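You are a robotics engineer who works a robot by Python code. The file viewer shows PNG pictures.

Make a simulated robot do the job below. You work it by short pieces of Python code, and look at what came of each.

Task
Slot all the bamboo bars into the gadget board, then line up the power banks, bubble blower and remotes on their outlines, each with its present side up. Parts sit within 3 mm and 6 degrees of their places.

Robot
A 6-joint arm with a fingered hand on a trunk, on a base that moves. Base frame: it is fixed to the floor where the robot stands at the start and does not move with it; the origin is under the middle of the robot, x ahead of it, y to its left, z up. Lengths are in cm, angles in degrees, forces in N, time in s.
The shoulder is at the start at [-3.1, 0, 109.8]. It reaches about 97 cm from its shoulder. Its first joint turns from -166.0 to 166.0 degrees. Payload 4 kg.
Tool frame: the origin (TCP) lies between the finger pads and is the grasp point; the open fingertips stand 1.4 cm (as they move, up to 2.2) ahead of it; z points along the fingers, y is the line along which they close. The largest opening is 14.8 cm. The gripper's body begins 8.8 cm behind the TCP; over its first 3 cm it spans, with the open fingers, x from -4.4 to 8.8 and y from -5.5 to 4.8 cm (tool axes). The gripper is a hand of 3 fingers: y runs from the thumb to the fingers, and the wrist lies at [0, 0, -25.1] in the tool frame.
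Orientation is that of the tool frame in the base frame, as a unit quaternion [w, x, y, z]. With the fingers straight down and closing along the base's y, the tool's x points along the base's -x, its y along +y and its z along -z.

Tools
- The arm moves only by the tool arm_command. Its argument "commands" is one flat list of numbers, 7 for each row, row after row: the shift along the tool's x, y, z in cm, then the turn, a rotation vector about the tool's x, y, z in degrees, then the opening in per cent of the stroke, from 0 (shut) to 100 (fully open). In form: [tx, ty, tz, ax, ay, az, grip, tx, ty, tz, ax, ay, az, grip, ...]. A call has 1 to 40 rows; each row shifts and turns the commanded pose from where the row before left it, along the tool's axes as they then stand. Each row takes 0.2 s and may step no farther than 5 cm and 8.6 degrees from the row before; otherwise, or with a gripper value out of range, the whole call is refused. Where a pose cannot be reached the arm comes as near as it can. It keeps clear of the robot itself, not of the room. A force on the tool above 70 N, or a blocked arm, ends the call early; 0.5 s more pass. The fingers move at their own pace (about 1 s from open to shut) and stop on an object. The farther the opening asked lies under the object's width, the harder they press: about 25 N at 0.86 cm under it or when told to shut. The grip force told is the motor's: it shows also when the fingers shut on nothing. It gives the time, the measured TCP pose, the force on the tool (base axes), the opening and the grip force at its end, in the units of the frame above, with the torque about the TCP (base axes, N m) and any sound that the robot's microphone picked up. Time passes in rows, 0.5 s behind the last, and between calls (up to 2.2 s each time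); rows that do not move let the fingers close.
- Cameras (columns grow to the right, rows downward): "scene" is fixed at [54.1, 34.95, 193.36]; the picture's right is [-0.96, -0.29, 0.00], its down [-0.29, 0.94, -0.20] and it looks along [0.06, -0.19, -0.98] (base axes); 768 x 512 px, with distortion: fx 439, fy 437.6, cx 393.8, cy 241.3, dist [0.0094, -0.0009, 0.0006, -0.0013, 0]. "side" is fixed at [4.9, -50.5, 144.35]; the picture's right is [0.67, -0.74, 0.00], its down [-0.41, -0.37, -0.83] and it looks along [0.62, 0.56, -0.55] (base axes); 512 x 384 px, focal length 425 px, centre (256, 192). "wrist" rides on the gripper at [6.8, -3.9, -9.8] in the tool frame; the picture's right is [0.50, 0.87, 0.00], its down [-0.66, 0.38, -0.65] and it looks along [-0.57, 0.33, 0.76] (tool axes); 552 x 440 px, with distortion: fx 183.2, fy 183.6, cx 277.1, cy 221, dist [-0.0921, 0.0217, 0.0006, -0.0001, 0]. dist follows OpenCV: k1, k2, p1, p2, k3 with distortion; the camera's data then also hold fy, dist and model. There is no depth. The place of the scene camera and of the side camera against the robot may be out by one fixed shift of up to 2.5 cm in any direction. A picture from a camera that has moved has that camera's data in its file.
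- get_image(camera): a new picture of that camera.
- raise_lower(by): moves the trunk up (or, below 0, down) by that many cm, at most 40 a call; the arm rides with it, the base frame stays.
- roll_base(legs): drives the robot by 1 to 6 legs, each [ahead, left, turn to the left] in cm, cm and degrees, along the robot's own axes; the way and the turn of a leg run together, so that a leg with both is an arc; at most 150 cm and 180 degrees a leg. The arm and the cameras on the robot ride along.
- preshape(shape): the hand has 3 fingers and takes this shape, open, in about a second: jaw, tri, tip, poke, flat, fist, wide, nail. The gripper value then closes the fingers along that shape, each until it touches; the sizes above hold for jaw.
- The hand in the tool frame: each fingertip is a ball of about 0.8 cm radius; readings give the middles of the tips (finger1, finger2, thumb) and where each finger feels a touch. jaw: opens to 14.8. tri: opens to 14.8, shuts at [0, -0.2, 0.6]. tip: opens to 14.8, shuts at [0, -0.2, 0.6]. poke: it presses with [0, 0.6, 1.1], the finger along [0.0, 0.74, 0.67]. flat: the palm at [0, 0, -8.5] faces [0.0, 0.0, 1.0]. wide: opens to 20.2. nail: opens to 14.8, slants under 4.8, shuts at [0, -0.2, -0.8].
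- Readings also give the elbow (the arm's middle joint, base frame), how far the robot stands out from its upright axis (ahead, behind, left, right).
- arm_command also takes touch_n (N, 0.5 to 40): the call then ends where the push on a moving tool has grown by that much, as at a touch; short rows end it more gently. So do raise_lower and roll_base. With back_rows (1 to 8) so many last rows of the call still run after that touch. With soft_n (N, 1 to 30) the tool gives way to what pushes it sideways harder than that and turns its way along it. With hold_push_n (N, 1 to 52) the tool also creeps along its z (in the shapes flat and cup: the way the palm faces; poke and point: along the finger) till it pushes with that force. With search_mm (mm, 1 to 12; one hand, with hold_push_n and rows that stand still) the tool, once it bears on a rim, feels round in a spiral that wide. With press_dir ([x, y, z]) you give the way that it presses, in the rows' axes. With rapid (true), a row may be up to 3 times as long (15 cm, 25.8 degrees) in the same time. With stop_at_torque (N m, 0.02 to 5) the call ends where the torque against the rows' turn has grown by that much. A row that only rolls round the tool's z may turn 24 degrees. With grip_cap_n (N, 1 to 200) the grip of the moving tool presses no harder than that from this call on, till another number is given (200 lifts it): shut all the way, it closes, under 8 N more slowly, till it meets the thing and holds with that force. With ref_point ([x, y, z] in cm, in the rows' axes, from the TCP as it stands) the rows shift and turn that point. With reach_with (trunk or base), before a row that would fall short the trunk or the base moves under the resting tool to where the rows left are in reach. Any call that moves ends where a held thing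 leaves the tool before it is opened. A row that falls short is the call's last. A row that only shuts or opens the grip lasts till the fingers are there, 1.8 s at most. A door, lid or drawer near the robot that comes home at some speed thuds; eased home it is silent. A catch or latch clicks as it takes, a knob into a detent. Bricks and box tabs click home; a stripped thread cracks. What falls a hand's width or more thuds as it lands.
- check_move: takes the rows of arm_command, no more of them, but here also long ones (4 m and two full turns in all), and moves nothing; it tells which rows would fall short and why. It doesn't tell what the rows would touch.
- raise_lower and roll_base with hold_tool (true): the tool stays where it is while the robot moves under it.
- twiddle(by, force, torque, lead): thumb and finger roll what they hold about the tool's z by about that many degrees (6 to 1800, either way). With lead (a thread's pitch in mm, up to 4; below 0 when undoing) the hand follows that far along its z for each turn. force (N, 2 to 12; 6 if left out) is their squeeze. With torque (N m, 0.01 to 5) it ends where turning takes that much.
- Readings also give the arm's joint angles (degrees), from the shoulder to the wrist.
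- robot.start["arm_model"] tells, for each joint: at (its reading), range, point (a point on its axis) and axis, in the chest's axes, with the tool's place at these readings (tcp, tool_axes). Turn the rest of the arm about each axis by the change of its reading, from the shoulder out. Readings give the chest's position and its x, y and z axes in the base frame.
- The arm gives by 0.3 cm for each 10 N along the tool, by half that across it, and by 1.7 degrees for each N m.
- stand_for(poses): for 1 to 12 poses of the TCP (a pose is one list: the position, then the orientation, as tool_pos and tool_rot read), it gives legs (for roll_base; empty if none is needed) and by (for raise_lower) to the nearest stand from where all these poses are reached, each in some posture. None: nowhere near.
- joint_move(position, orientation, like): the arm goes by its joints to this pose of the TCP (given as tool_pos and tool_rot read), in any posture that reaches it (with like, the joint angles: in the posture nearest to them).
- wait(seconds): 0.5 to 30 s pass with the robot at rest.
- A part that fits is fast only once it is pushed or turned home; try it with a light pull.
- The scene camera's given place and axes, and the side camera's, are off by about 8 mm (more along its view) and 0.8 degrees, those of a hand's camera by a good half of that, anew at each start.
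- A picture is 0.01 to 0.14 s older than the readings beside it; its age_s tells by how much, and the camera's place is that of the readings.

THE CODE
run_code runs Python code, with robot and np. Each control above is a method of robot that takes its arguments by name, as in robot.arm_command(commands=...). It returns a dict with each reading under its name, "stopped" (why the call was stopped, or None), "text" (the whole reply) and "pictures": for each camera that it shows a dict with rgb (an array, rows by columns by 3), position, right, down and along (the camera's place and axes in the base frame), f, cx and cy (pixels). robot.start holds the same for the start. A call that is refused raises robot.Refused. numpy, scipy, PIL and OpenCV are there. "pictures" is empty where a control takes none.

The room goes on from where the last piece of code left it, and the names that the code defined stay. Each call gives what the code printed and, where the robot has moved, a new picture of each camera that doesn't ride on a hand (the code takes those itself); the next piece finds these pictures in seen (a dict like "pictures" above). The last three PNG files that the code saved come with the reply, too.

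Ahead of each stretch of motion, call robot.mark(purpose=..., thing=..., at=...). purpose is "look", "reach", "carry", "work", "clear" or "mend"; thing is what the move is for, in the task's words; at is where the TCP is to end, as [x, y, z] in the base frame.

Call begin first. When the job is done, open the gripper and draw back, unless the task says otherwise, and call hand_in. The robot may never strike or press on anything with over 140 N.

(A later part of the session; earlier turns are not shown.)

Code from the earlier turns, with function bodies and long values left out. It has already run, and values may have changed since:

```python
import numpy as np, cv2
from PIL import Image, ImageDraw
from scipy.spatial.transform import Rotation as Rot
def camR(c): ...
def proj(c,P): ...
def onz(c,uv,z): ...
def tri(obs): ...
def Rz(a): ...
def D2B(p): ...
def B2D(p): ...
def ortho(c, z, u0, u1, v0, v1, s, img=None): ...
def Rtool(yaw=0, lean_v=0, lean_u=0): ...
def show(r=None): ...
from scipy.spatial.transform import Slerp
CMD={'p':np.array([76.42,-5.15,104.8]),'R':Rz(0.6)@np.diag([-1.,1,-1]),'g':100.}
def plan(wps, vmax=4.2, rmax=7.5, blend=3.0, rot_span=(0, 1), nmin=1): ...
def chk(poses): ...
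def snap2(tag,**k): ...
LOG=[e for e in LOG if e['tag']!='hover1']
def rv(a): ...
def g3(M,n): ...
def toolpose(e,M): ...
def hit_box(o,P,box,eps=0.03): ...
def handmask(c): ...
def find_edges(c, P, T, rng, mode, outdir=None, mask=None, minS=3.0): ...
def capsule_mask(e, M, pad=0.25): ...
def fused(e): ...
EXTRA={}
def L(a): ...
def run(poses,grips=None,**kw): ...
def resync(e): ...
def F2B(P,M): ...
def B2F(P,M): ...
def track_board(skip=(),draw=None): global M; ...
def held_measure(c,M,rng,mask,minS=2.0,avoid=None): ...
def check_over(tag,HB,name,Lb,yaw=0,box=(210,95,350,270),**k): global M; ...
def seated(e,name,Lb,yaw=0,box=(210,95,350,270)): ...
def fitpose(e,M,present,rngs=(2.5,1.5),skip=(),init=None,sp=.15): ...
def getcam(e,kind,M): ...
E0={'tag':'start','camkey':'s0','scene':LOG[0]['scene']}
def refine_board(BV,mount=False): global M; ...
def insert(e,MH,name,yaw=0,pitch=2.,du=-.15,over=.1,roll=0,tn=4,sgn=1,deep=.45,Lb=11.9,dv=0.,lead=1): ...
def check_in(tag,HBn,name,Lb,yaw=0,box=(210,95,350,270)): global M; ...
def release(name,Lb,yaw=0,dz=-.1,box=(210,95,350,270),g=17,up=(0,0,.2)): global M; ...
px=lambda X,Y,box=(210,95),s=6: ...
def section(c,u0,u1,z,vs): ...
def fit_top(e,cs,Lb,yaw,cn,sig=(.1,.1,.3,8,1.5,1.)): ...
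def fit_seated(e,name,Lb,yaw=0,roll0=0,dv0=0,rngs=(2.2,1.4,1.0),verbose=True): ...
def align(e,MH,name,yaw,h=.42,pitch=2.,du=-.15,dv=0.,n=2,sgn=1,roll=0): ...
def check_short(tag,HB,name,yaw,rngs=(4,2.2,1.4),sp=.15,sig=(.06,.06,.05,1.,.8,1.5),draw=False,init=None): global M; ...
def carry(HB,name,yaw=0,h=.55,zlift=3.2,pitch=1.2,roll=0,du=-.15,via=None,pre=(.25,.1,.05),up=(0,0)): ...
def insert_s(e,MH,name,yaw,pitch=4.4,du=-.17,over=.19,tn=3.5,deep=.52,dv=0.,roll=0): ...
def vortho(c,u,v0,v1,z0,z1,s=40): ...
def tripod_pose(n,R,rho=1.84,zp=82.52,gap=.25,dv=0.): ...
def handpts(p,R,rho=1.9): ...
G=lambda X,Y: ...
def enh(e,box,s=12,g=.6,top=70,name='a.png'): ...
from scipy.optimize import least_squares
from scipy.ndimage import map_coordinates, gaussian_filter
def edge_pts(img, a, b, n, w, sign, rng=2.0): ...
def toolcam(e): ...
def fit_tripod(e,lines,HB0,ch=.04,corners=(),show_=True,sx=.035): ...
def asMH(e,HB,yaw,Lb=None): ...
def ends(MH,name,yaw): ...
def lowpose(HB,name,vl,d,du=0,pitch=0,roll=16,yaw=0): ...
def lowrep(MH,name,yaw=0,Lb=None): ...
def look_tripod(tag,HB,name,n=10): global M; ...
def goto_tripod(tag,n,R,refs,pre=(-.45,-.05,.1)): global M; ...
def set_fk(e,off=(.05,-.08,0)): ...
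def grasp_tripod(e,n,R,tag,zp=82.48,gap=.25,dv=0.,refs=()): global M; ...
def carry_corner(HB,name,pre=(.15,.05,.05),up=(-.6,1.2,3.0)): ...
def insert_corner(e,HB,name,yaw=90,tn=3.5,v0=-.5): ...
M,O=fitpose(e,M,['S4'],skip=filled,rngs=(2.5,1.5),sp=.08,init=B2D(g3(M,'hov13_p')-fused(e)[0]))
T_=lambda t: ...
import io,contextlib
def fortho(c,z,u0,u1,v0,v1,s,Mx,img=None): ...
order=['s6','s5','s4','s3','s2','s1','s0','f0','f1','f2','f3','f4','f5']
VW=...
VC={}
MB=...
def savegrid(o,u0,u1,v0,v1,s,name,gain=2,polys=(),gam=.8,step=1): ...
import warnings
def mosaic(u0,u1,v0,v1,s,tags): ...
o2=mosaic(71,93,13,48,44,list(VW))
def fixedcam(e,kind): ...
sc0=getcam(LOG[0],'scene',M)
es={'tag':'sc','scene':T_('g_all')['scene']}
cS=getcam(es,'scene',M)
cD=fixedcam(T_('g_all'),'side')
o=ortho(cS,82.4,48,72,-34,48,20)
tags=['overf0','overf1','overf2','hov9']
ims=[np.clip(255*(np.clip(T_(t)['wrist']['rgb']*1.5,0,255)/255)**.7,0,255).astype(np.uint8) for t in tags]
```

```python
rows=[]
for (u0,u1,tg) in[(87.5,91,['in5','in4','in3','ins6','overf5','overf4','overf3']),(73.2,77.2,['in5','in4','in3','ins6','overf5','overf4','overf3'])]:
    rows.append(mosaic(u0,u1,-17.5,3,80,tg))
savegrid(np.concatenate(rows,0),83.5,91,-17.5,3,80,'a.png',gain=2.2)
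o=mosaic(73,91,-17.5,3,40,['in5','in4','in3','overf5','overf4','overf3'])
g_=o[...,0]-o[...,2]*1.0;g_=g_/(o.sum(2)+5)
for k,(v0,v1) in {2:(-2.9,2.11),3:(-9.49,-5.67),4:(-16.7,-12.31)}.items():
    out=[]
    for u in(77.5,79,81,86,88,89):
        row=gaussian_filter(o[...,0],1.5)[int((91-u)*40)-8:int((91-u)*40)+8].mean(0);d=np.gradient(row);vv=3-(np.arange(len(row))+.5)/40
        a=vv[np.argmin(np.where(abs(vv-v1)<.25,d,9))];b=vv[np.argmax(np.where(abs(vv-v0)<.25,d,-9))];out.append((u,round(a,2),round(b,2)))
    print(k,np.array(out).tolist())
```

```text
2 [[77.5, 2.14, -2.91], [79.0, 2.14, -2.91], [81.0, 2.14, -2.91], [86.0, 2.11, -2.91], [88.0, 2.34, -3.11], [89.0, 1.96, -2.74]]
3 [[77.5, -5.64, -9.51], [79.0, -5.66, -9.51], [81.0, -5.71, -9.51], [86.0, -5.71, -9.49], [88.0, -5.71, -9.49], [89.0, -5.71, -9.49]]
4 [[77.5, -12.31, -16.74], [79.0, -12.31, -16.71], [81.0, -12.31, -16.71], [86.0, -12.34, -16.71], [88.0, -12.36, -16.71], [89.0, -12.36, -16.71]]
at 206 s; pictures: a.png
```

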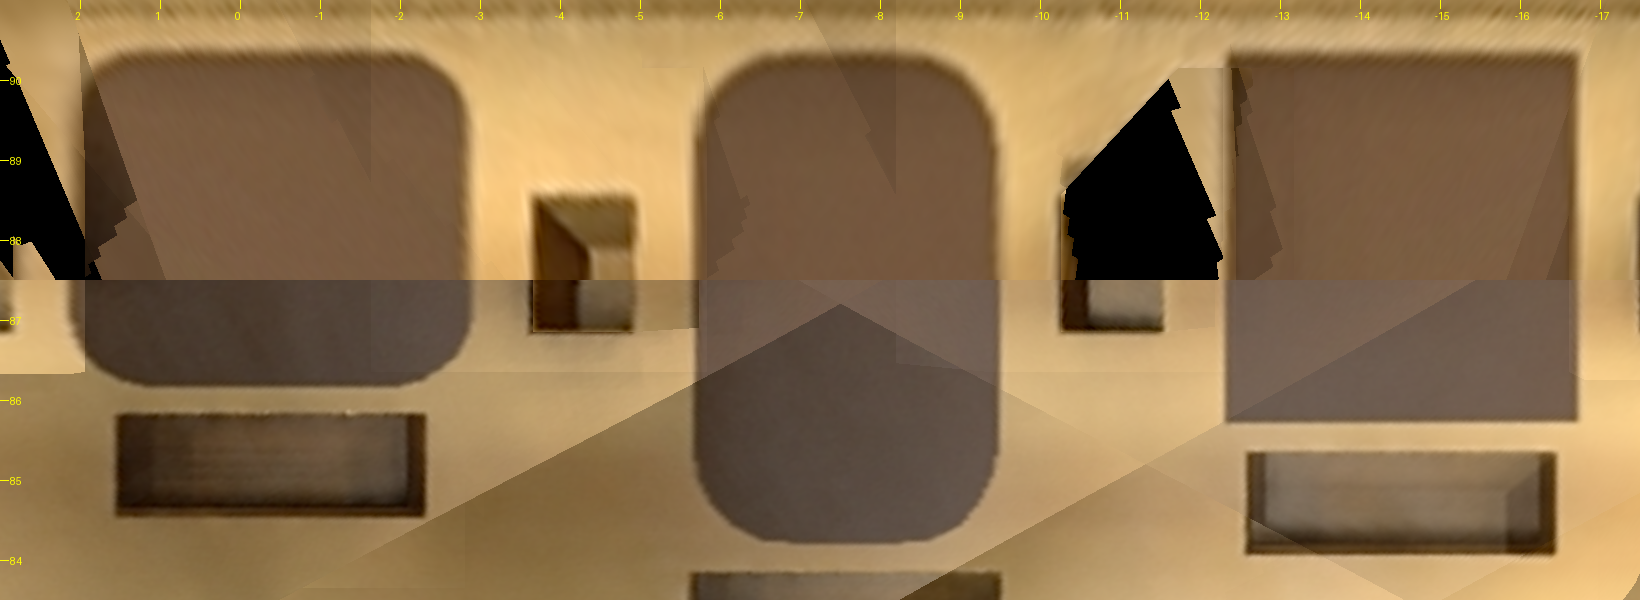

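```python
AA=np.radians(np.linspace(0,90,5));BB=np.radians(np.linspace(0,90,4))
PRM=np.array([(sx,sy,sz,a,b) for sx in(-1,1) for sy in(-1,1) for sz in(-1,1) for a in AA for b in BB])
def gpts(g):
    sx,sy,sz,a,b=PRM.T;re=np.where(sz>0,g['rt'],g['rb']);rr=g['r']-re+re*np.cos(b)
    return np.c_[sx*(g['L']/2-g['r']+rr*np.cos(a)),sy*(g['W']/2-g['r']+rr*np.sin(a)),g['H']/2+sz*(g['H']/2-re+re*np.sin(b))]
def gR(g): return Rz(g['yaw'])@rv([g.get('rx',0),g.get('ry',0),0])
def gworld(g,P=None): return D2B((gpts(g) if P is None else np.asarray(P,float))@gR(g).T+[g['u'],g['v'],g['z']])
def gsil(c,g,step=3.):
    P=gworld(g);Q=(P-c['position'])@camR(c).T;w=P.mean(0)-c['position'];w/=np.linalg.norm(w);e1=np.cross(w,[.3,.5,.1]);e1/=np.linalg.norm(e1);e2=np.cross(w,e1);D_=P-c['position']
    n2=np.c_[D_@e1,D_@e2]/(D_@w)[:,None];h=cv2.convexHull((n2*1000).astype(np.float32),returnPoints=False)[:,0];q=proj(c,P);I=[]
    for i,j in zip(h,np.roll(h,-1)):
        l=np.linalg.norm(q[i]-q[j]) if np.isfinite(q[[i,j]]).all() else 60;n=int(np.clip(l/step,0,60))
        if n==0 and l>.8: n=1
        I+=[(i,j,t) for t in(np.arange(n)+.5)/max(n,1)]
    I=np.array(I);return I[:,0].astype(int),I[:,1].astype(int),I[:,2]
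def gmeasure(c,g,rng,mask=None,minS=1.5):
    i,j,t=gsil(c,g);P=gworld(g);A=P[i]+t[:,None]*(P[j]-P[i]);T=P[j]-P[i];T/=np.linalg.norm(T,axis=1,keepdims=True)
    ok,q,n,st=find_edges(c,A,T,rng,'rgb',None,mask,minS);return i[ok],j[ok],t[ok],q[ok],n[ok]
def gfit(g,views,free,rngs=(3,2,1.3),verbose=True,minS=1.5):
    g=dict(g);names=list(free);mu=np.array([g.get(k,0.) for k in names]);sg=np.array([free[k] for k in names])
    for rng in rngs:
        Ob=[gmeasure(c,g,rng*min(1,rs),m,minS) for c,m,s_,rs in views]
        def parts(x):
            g2=dict(g);g2.update(zip(names,x));P=gworld(g2);return [np.sum((proj(v[0],P[i]+t[:,None]*(P[j]-P[i]))-q)*n,1) if len(i) else np.zeros(0) for v,(i,j,t,q,n) in zip(views,Ob)]
        def rr(x): return np.concatenate([np.sign(a)*np.sqrt(np.log1p((a/v[2])**2))*min(1,(20/max(len(a),1))**.5) for a,v in zip(parts(x),views)]+[(x-mu)/sg])
        s=least_squares(rr,np.array([g.get(k,0.) for k in names]),max_nfev=15);g.update(zip(names,map(float,s.x)))
    sd=np.sqrt(np.diag(np.linalg.inv(s.jac.T@s.jac)))
    if verbose: print('  ',[(len(a),round(float(np.median(abs(a))),2) if len(a) else 0) for a in parts(s.x)],{k:(round(g[k],2),round(float(d),2)) for k,d in zip(names,sd)})
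    return g,Ob
def gdraw(c,g,Ob=None,size=520,gain=1.6,gam=.75,box=None,extra=()):
    i,j,t=gsil(c,g,1.);P=gworld(g);q=proj(c,P[i]+t[:,None]*(P[j]-P[i]));Hh,Ww=c['rgb'].shape[:2];q=q[np.isfinite(q).all(1)]
    if box is None:
        qq=q[(q[:,0]>0)&(q[:,0]<Ww)&(q[:,1]>0)&(q[:,1]<Hh)];m=(qq.min(0)+qq.max(0))/2;h=(qq.max(0)-qq.min(0)).max()/2+8;box=[int(m[0]-h),int(m[1]-h),int(m[0]-h)+int(2*h),int(m[1]-h)+int(2*h)]
    s=size/(box[2]-box[0]);im=Image.fromarray(np.clip(255*(np.clip(c['rgb']*gain,0,255)/255)**gam,0,255).astype(np.uint8)).crop(box).resize((size,int(round((box[3]-box[1])*s))),Image.BICUBIC);d=ImageDraw.Draw(im)
    f=lambda p:(p-box[:2]+.5)*s-.5
    for p in f(q): d.point(tuple(p),fill=(255,0,0));d.point((p[0]+1,p[1]),fill=(255,0,0))
    if Ob is not None:
        for p in f(Ob[3]): d.ellipse([p[0]-1,p[1]-1,p[0]+1,p[1]+1],fill=(0,255,0))
    for pl in extra: d.line([tuple(p) for p in f(proj(c,pl))],fill=(0,255,255))
    return im
def tile(ims,name,n=3):
    w=max(i.size[0] for i in ims);h=max(i.size[1] for i in ims);o=Image.new('RGB',(w*min(n,len(ims)),h*((len(ims)+n-1)//n)))
    for k,i in enumerate(ims): o.paste(i,(w*(k%n),h*(k//n)))
    o.save(name)
def wv(t,s=.5): ee=T_(t);c=getcam(ee,'wrist',M);return (c,capsule_mask(ee,M,.2)|handmask(c),s,1.)
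E2=T_('sidechk');cS2=dict(cS);cS2['rgb']=E2['scene']['rgb'];cS0=getcam(E0,'scene',M);cD0=getcam(LOG[0],'side',M)
GD={'wb':dict(u=56.8,v=-25.3,z=80.6,yaw=37,L=12.1,W=7.25,H=1.5,r=.7,rt=.3,rb=.3),'bb':dict(u=58.7,v=37.3,z=80.6,yaw=-90,L=15.1,W=6.85,H=1.6,r=.7,rt=.3,rb=.3),
'rr':dict(u=64.7,v=-12.2,z=80.6,yaw=-51,L=14.4,W=5.,H=2.1,r=.9,rt=.3,rb=.5),'br':dict(u=58.6,v=4.1,z=80.6,yaw=77,L=16.4,W=3.75,H=1.8,r=1.2,rt=.3,rb=.5),'wr':dict(u=58.,v=20.8,z=80.6,yaw=-14.5,L=14.9,W=4.35,H=1.8,r=.7,rt=.3,rb=.3)}
stand=(getcam(LOG[1],'wrist',M),None,1.,1.)
GV={'wb':[(cS0,None,.4,.6),(cD,None,.5,.7),wv('overf2'),stand],'bb':[(cS,None,.4,.6),wv('overf1'),wv('relf161')],'rr':[(cS0,None,.4,.6),(cD,None,.5,.7),wv('overf2'),stand],'br':[(cS,None,.4,.6),(cD,None,.5,.7),wv('overf2'),wv('overf0')],'wr':[(cS,None,.4,.6),wv('overf0'),wv('relf054')]}
ims=[]
for k in GD:
    print(k);GD[k],Ob=gfit(GD[k],GV[k],dict(u=.3,v=.3,yaw=2,L=.08,W=.06,H=.4,r=.3))
    ims+=[gdraw(v[0],GD[k],o,size=400) for v,o in zip(GV[k],Ob)]+[Image.new('RGB',(400,400))]*(4-len(Ob))
tile(ims[:12],'a.png',4);tile(ims[12:],'b.png',4)
```

```text
wb
   [(44, 0.3), (50, 0.41), (63, 0.34), (68, 0.44)] {'u': (56.92, 0.03), 'v': (-25.45, 0.03), 'yaw': (37.95, 0.38), 'L': (12.0, 0.06), 'W': (7.25, 0.04), 'H': (1.33, 0.03), 'r': (0.68, 0.11)}
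bb
   [(44, 0.16), (32, 0.45), (65, 0.22)] {'u': (58.72, 0.02), 'v': (37.11, 0.04), 'yaw': (-88.91, 0.21), 'L': (15.12, 0.08), 'W': (6.92, 0.04), 'H': (1.4, 0.02), 'r': (1.06, 0.08)}
rr
   [(46, 0.27), (37, 0.36), (47, 0.23), (45, 0.66)] {'u': (64.65, 0.02), 'v': (-12.51, 0.03), 'yaw': (-52.47, 0.34), 'L': (14.34, 0.05), 'W': (5.03, 0.04), 'H': (2.04, 0.03), 'r': (1.13, 0.12)}
br
   [(54, 0.29), (37, 0.56), (61, 0.29), (52, 0.37)] {'u': (58.56, 0.02), 'v': (4.01, 0.02), 'yaw': (76.32, 0.15), 'L': (16.42, 0.05), 'W': (3.66, 0.03), 'H': (1.5, 0.03), 'r': (1.05, 0.08)}
wr
   [(54, 0.2), (102, 0.33), (104, 0.25)] {'u': (58.03, 0.03), 'v': (20.78, 0.02), 'yaw': (-14.88, 0.2), 'L': (14.85, 0.06), 'W': (4.29, 0.04), 'H': (1.92, 0.03), 'r': (0.85, 0.1)}
at 206 s; pictures: a.png, b.png
```

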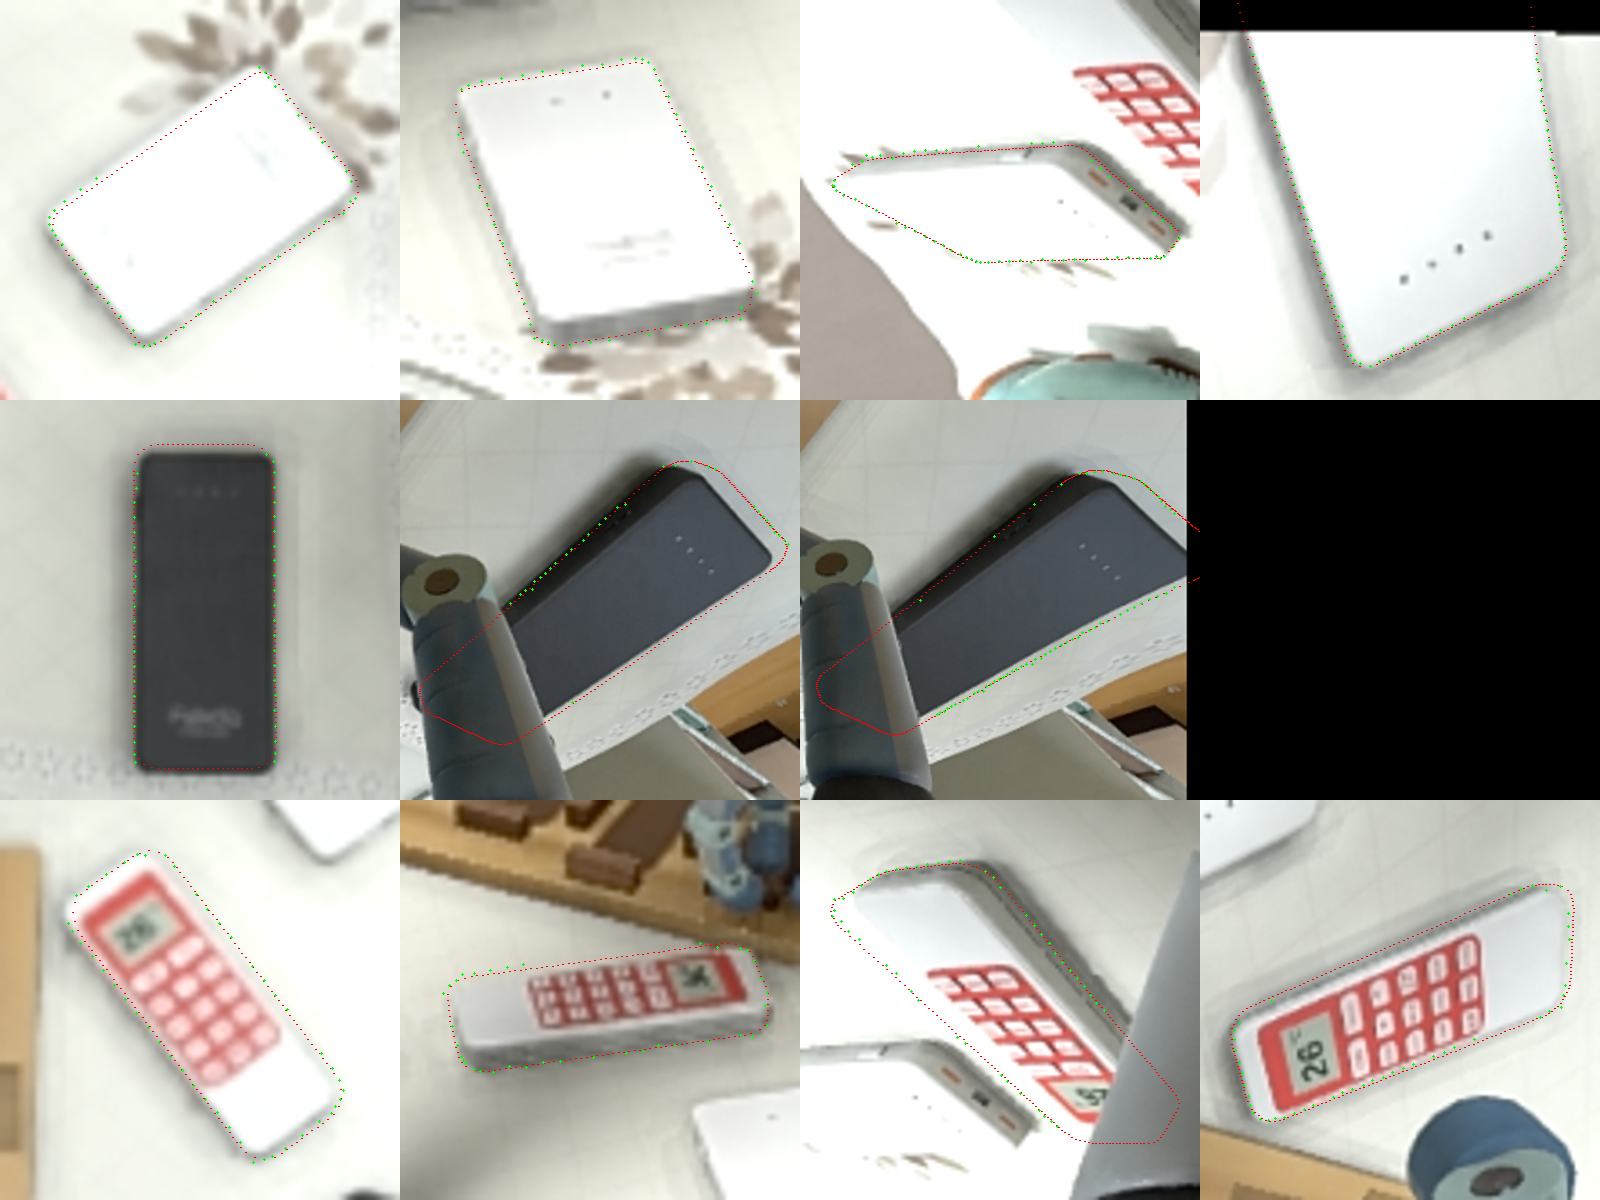

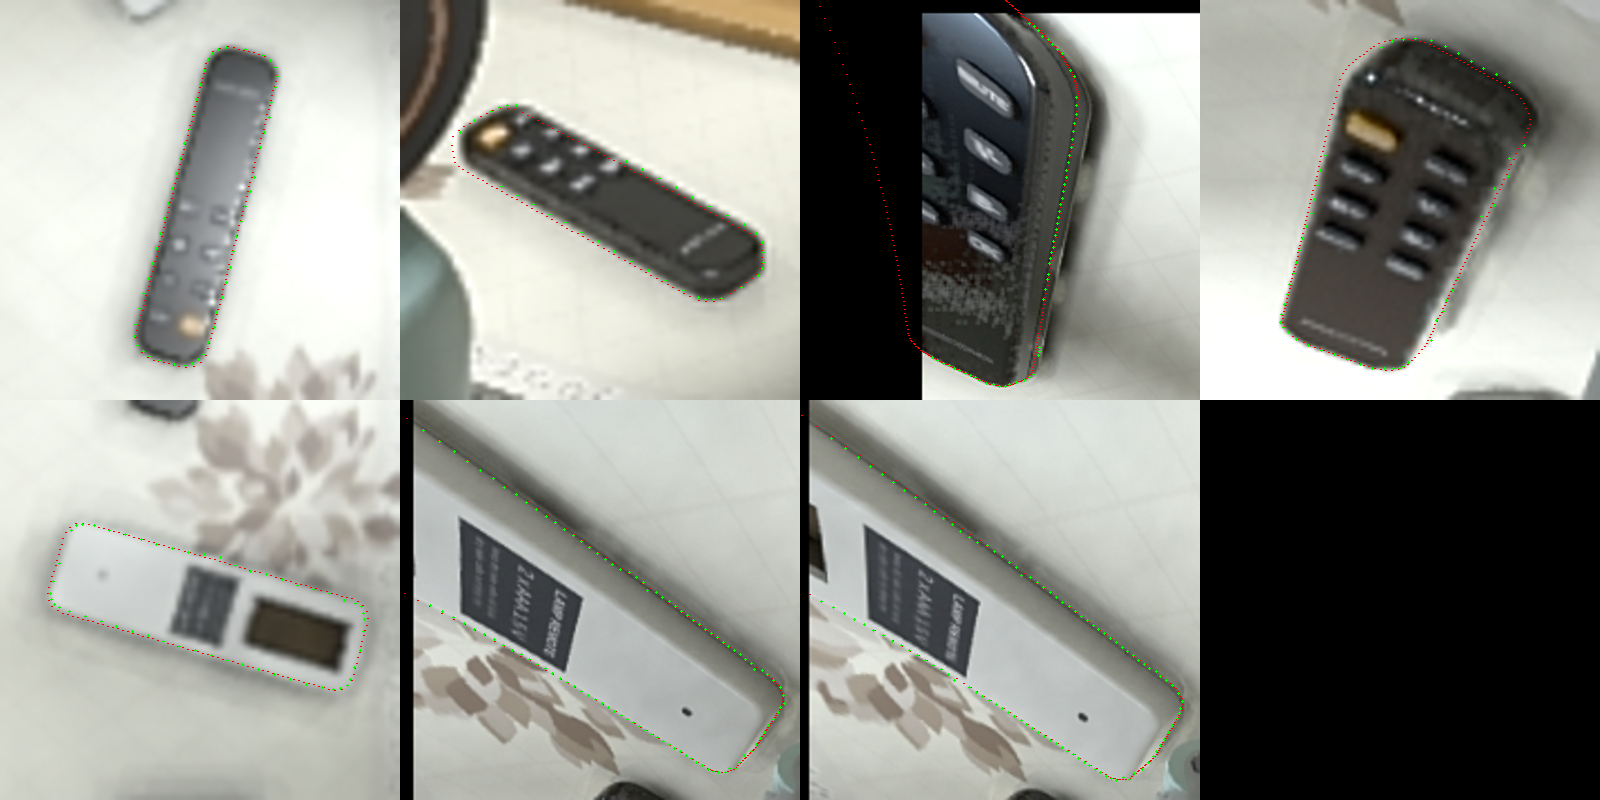

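```python
for t in['overf3','overf4','overf5']:
    ee,c,_=VC[t];v0=B2F(c['position'],MB)[1];zs=np.arange(82.4,79.6,-.02);pr=[]
    P=np.array([[71.72,v,z] for z in zs for v in np.linspace(v0-1,v0+5,40)]);q=proj(c,F2B(P,MB)).astype(np.float32)
    im=cv2.remap(c['rgb'].astype(np.float32),q[:,0].reshape(len(zs),-1),q[:,1].reshape(len(zs),-1),cv2.INTER_CUBIC).mean(1);d=np.gradient(im[:,2]);d0=np.gradient(im[:,0])
    print(t,np.round(B2F(c['position'],MB),1),'top',round(zs[np.argmin(d0[:60])],2),'bottom',round(zs[np.argmax(d)],2))
# cloth pattern between two wrist views
def ncc_z(t1,t2,box,zs,cams=None):
    c1,c2=cams or (getcam(T_(t1),'wrist',M),getcam(T_(t2),'wrist',M));out=[]
    for z in zs:
        a,b=[ortho(c,z,*box,20).mean(2) for c in(c1,c2)];a,b=[x-gaussian_filter(x,10) for x in(a,b)];a,b=[gaussian_filter(x,1.5) for x in(a,b)]
        r=cv2.matchTemplate(a.astype(np.float32),b[12:-12,12:-12].astype(np.float32),cv2.TM_CCOEFF_NORMED);out.append((round(z,1),round(float(r[12,12]),2),(np.array(np.unravel_index(r.argmax(),r.shape))-12).tolist()))
    print(t1,t2,out)
ncc_z('hov8','hov9',(87,91.5,-57,-51.5),np.arange(80,81.1,.2))
ncc_z('hov7','hov10',(87,91.5,-57,-51.5),np.arange(80,81.1,.2))
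ncc_z('hov7','hov8',(70,75,-48,-41),np.arange(80,81.1,.2))
ncc_z('in1','overf1',(66,70.5,42,47.5),np.arange(80,81.1,.2))
```

```text
overf3 [67.  -5.9 93.9] top 81.7 bottom 80.36
overf4 [ 66.8 -13.   95.3] top 81.68 bottom 80.42
overf5 [ 69.2 -20.9  95.1] top 81.82 bottom 80.56
hov8 hov9 [(np.float64(80.0), 0.31, [2, 2]), (np.float64(80.2), 0.45, [1, 0]), (np.float64(80.4), 0.51, [0, 0]), (np.float64(80.6), 0.44, [-2, -1]), (np.float64(80.8), 0.28, [-3, -2]), (np.float64(81.0), 0.12, [-4, -3])]
hov7 hov10 [(np.float64(80.0), 0.92, [0, 1]), (np.float64(80.2), 0.88, [0, -1]), (np.float64(80.4), 0.79, [1, -2]), (np.float64(80.6), 0.7, [1, -3]), (np.float64(80.8), 0.56, [1, -4]), (np.float64(81.0), 0.44, [2, -6])]
hov7 hov8 [(np.float64(80.0), -0.04, [12, 12]), (np.float64(80.2), -0.05, [12, 12]), (np.float64(80.4), -0.05, [12, 12]), (np.float64(80.6), -0.05, [12, 12]), (np.float64(80.8), -0.06, [12, 12]), (np.float64(81.0), -0.06, [12, 12])]
in1 overf1 [(np.float64(80.0), -0.07, [-12, 0]), (np.float64(80.2), -0.07, [-12, 1]), (np.float64(80.4), -0.06, [-12, 1]), (np.float64(80.6), -0.04, [-6, -6]), (np.float64(80.8), -0.02, [-4, -12]), (np.float64(81.0), -0.01, [-3, -12])]
at 206 s; pictures: none, as the robot has not moved
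```

```python
for k in GD: GD[k]['H']+=.2;GD[k]['z']=80.4
GD['bb'].update(u=58.7,v=37.45,H=1.65,r=.7,W=6.85);GD['wb'].update(L=12.08,W=7.22)
def grip_geom(W,extra=.85):
    rc=(W+1.2)/1.5;ro=rc+extra;return rc,round((2*ro-1.6)/14.8*100)
def grasp_pose(g,flip,z,dx=0.,dy=.15):
    yaw=g['yaw']-(0 if flip else 180);R=Rtool(yaw=yaw);rc,_=grip_geom(g['W'])
    return D2B([g['u'],g['v'],z])+R@np.array([dx,.25*rc+dy,0]),R
g=GD['wb'];pg,Rg=grasp_pose(g,False,82.15);rc,go=grip_geom(g['W']);print(np.round(B2D(pg),2),rc,go)
c0=B2D(CMD['p']);hv=pg+[0,0,3.0]
ps=plan([(D2B(c0+[0,0,2.6]),CMD['R']),(hv+[0,0,1.6],Rg),(hv,Rg)],blend=2,rmax=8.3);ps+=[ps[-1]]*2;print(len(ps),chk(ps))
gr=[14,14]+list(np.minimum(14+(np.arange(len(ps)-2)+1)*9,go))
robot.mark(purpose='reach',thing='white power bank',at=L(pg))
r=run(ps,[float(x) for x in gr]);show();track_board()
e=snap2('hovwb',cams=('wrist','side','scene'),n=6);set_fk(e,(0,-.1,-.03))
c=getcam(e,'wrist',M);gdraw(c,g,size=1100,box=[60,0,500,400],gain=1.2,gam=1).save('a.png')
```

```text
[ 57.87 -26.67  82.15] 5.613333333333333 77
23 every row is in reach
t 210.8 stop None | D [ 57.76 -26.54  85.31] F [-0.2  0.1  0.1] M [0.01, 0.02, -0.03] gap 11.3 ff 0.1
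   tips [[5.58, 3.18, 0.57], [-5.56, 3.26, 0.6], [-0.01, -6.49, 0.57]] q [23.4, 18.1, 0.0, 134.7, 11.1, 19.4, 2.3]
 board [(267, 0.1)] Fx 0.281 Fy -0.042 dyaw 0.648 [0.02  0.017 0.05 ]
hovwb cmd [ 57.87 -26.67  85.15] read [ 57.76 -26.54  85.31] viacam [ 57.74 -26.56  85.17] fk [ 57.88 -26.49  85.18] drot [ 0.15 -0.05 -0.19]
at 211 s; pictures: scene, side, a.png
```

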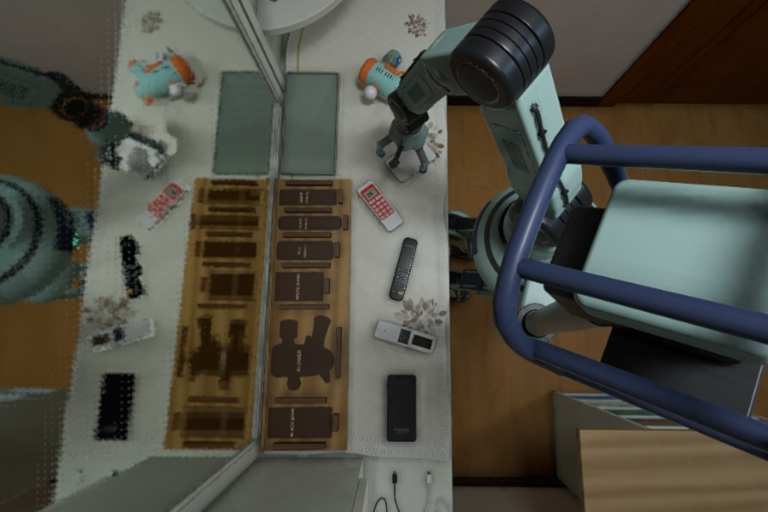

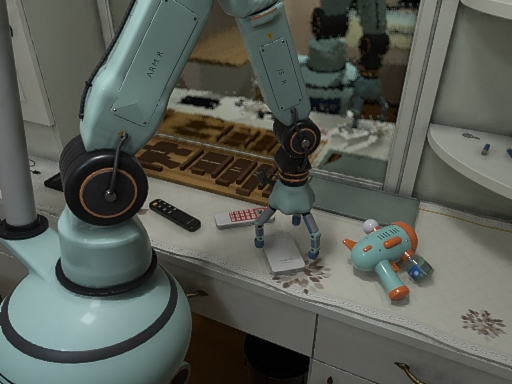

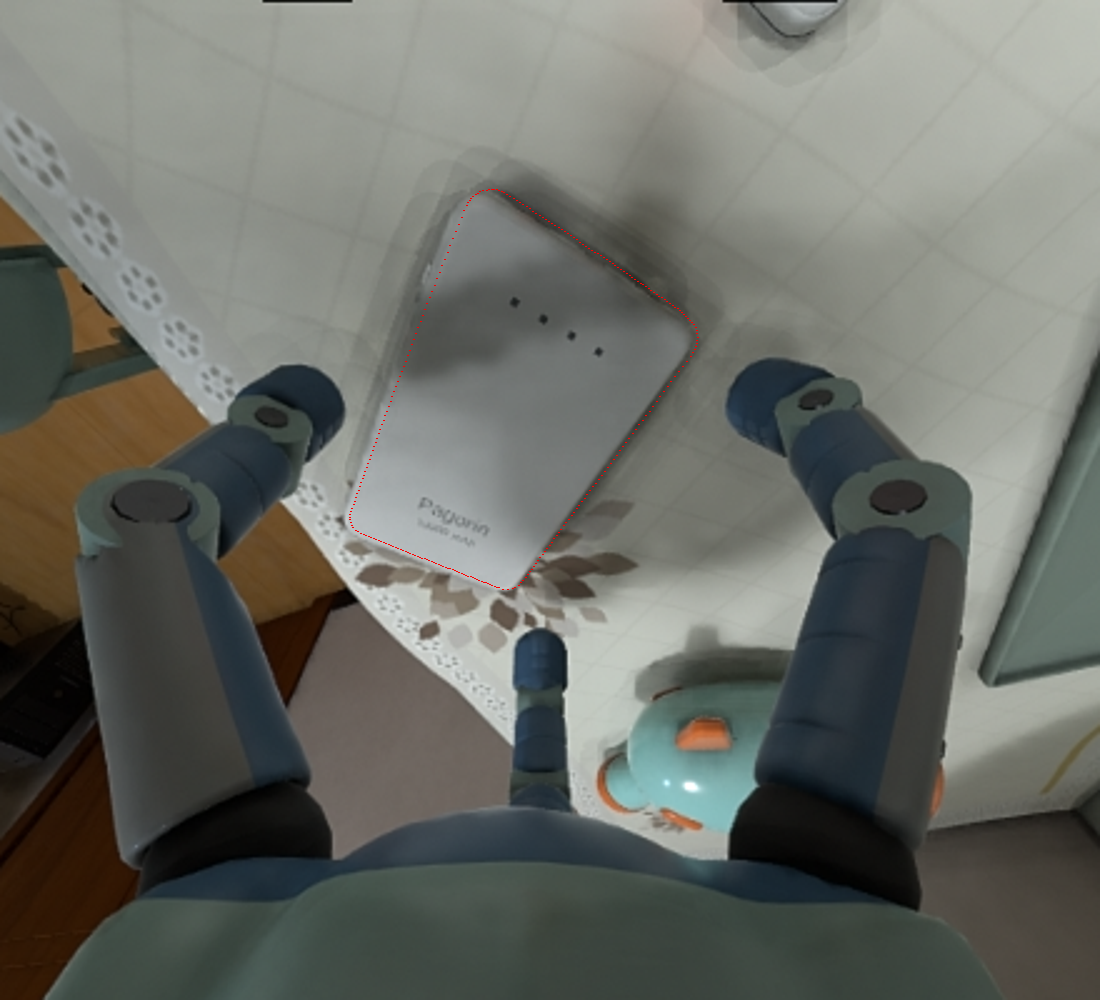

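```python
def wview(e,s=.5): c=getcam(e,'wrist',M);return (c,capsule_mask(e,M,.1)|handmask(c),s,1.)
g=dict(GD['wb']);g.update(L=12.07,W=7.2)
g,Ob=gfit(g,[wview(e)],dict(u=.3,v=.3,yaw=2,H=.3,r=.3,L=.03,W=.03),rngs=(3,2,1.3),minS=1.)
tile([gdraw(c,g,Ob[0],size=800,gain=1.5,gam=1),Image.fromarray(np.clip((c['rgb'][62:250,172:360]-50)*2.5,0,255).astype(np.uint8)).resize((800,800),Image.BICUBIC)],'a.png')
# LEDs, for the height
def blob(c,uv,r=3,dark=True):
    x,y=np.round(uv).astype(int);p=c['rgb'][y-r:y+r+1,x-r:x+r+1].mean(2);w=np.clip((np.median(p)-p) if dark else (p-np.median(p)),0,None);w=np.clip(w-.25*w.max(),0,None);Y,X=np.mgrid[y-r:y+r+1,x-r:x+r+1];return np.array([(w*X).sum(),(w*Y).sum()])/w.sum()
led=[blob(c,px(X,Y,(60,0),2.5)) for X,Y in[(515,302),(543,319),(572,336),(599,352)]]
cs_=stand[0];led2=[blob(cs_,px(X,Y,(0,0),3),2) for X,Y in[(1001,138),(982,147),(963,157),(944,167)]]
for a,b in zip(led,led2): print(np.round(B2D(tri([c,cs_],[a,b])[0]),2) if False else [np.round(B2D(onz(c,a,z))-B2D(onz(cs_,b,z)),2)[:2].tolist() for z in(81.6,82.,82.4)])
print(np.round(B2D(c['position']),1),np.round(B2D(cs_['position']),1))
```

```text
[(138, 0.18)] {'u': (56.7, 0.02), 'v': (-25.35, 0.02), 'yaw': (38.24, 0.22), 'H': (1.64, 0.05), 'r': (0.86, 0.1), 'L': (12.06, 0.03), 'W': (7.22, 0.02)}
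[[-0.24, -0.04], [-0.25, 0.1], [-0.25, 0.25]]
[[-0.19, -0.03], [-0.21, 0.13], [-0.23, 0.29]]
[[-0.21, -0.05], [-0.24, 0.12], [-0.26, 0.29]]
[[-0.22, -0.05], [-0.26, 0.13], [-0.29, 0.32]]
[ 60.9 -19.6  95.4] [ 64.2 -28.6 115. ]
at 211 s; pictures: a.png
```

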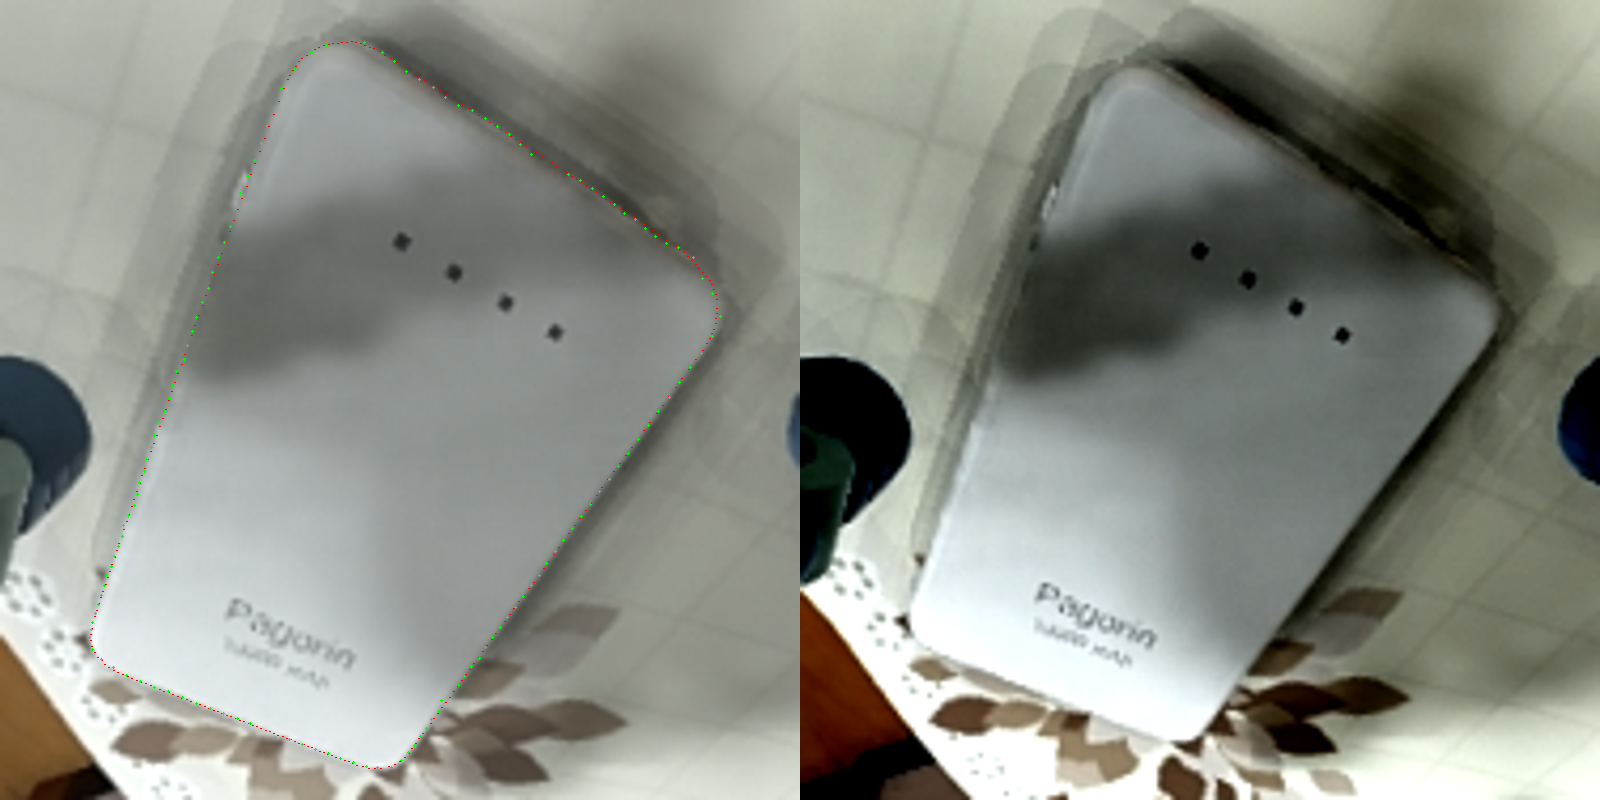

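```python
GD['wb']=g;resync(e)
pg,Rg=grasp_pose(g,False,82.1,dy=.12)
def descend(pg,Rg,go,cap,tn=5):
    c0=CMD['p'].copy();sl=Slerp([0,1],Rot.from_matrix([CMD['R'],Rg]));dz=c0[2]-pg[2];n=max(3,int(np.ceil(dz/.5)));ps=[]
    for i in range(1,n+1):
        t=i/n;a=min(1,t*2.2);ps.append((np.r_[c0[:2]+(pg-c0)[:2]*a,c0[2]-dz*t],sl(a).as_matrix()))
    r=run(ps,go,touch_n=tn,grip_cap_n=cap);show();return r
r=descend(pg,Rg,go,10)
e=snap2('prewb',cams=('wrist',));set_fk(e,(0,-.1,-.03));pa,Ra=toolpose(e,M)
g1,Ob=gfit(g,[wview(e)],dict(u=.3,v=.3,yaw=2,z=.3),rngs=(4,2,1.3),minS=1.)
def tips_on(g,e):
    pa,Ra=toolpose(e,M);T=np.array([(B2D(pa+Ra@t)-[g['u'],g['v'],g['z']])@gR(g) for t in np.array(e['state']['fingertips'])]);print('tips x, gap to side, below top:',np.round(np.c_[T[:,0],abs(T[:,1])-g['W']/2,g['H']-T[:,2]],2).tolist())
tips_on(g1,e);gdraw(getcam(e,'wrist',M),g1,Ob[0],size=900,box=[120,20,430,300],gain=1.3,gam=1).save('a.png')
```

```text
t 212.7 stop None | D [ 57.72 -26.61  82.14] F [ 0.5 -0.4 -0.1] M [-0.02, 0.02, 0.02] gap 11.3 ff 0.1
   tips [[5.58, 3.18, 0.57], [-5.56, 3.26, 0.6], [-0.01, -6.49, 0.57]] q [23.3, 23.2, 0.0, 134.6, 14.8, 14.5, -2.0]
prewb cmd [ 57.65 -26.55  82.1 ] read [ 57.72 -26.61  82.14] viacam [ 57.61 -26.47  82.19] fk [ 57.79 -26.58  82.1 ] drot [0.26 0.   0.13]
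   [(151, 0.27)] {'u': (56.75, 0.01), 'v': (-25.31, 0.01), 'yaw': (38.19, 0.2), 'z': (80.38, 0.03)}
tips x, gap to side, below top: [[5.5, 1.22, 0.49], [-5.64, 1.33, 0.54], [-0.11, 1.21, 0.48]]
at 213 s; pictures: scene, side, a.png
```

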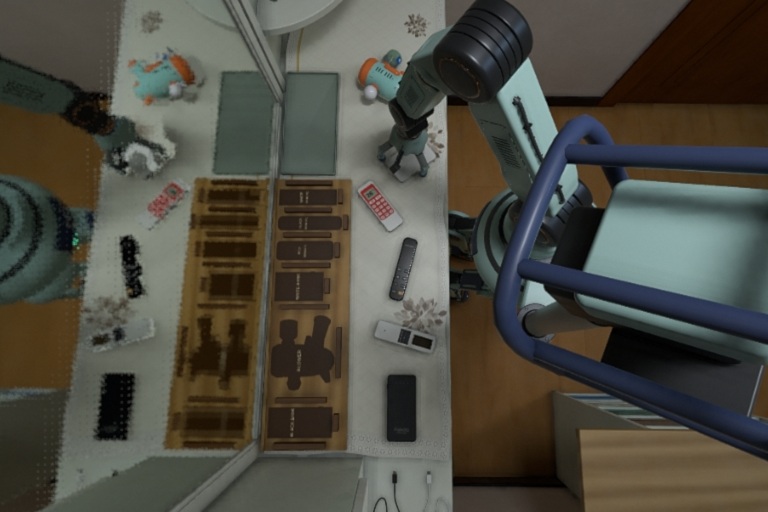

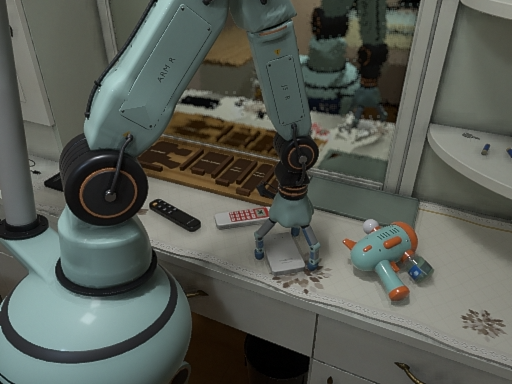

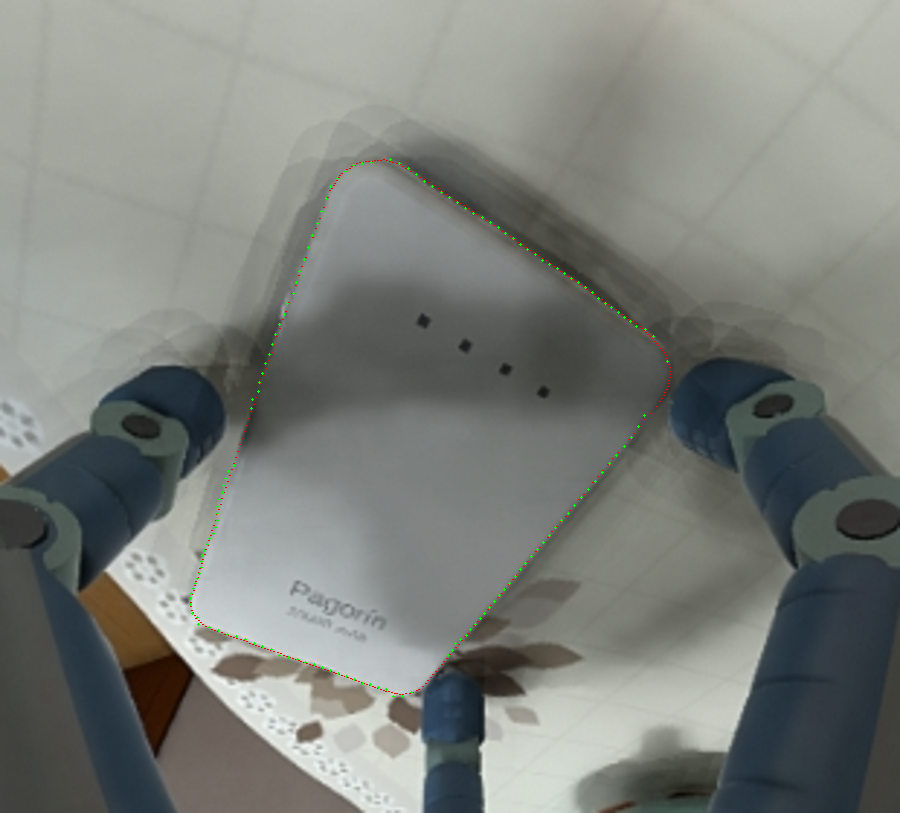

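```python
resync(e)
r=run([(CMD['p'],CMD['R'])]*3,0,grip_cap_n=10);show();print(r.get('touch'))
e=snap2('gwb',cams=('wrist',));set_fk(e,(0,-.1,-.03))
g2,Ob=gfit(g1,[wview(e)],dict(u=.5,v=.5,yaw=3,z=.15,rx=1.5,ry=1.5),rngs=(9,5,2,1.3),minS=1.)
tips_on(g2,e);gdraw(getcam(e,'wrist',M),g2,Ob[0],size=900,box=[120,20,430,300],gain=1.3,gam=1).save('a.png')
```

```text
t 215.4 stop None | D [ 57.73 -26.59  82.14] F [-0.4  1.   0.2] M [0.02, -0.02, 0.01] gap 8.3 ff 9.9
   tips [[3.43, 2.36, 0.45], [-3.55, 2.35, 0.63], [0.0, -5.91, 0.66]] q [23.3, 23.2, 0.0, 134.7, 14.8, 14.5, -2.0]
[[3.43, 1.78, 0.46], [-3.64, 1.95, 0.59], [-0.04, -5.4, 0.45]]
gwb cmd [ 57.72 -26.67  82.09] read [ 57.73 -26.59  82.14] viacam [ 57.63 -26.43  82.18] fk [ 57.71 -26.51  82.08] drot [ 0.09 -0.01  0.06]
   [(112, 0.23)] {'u': (56.55, 0.01), 'v': (-25.19, 0.02), 'yaw': (39.08, 0.22), 'z': (80.35, 0.04), 'rx': (-0.04, 0.82), 'ry': (-0.51, 0.46)}
tips x, gap to side, below top: [[3.39, 0.62, 0.39], [-3.59, 0.52, 0.53], [0.06, 0.47, 0.55]]
at 215 s; pictures: scene, side, a.png
```

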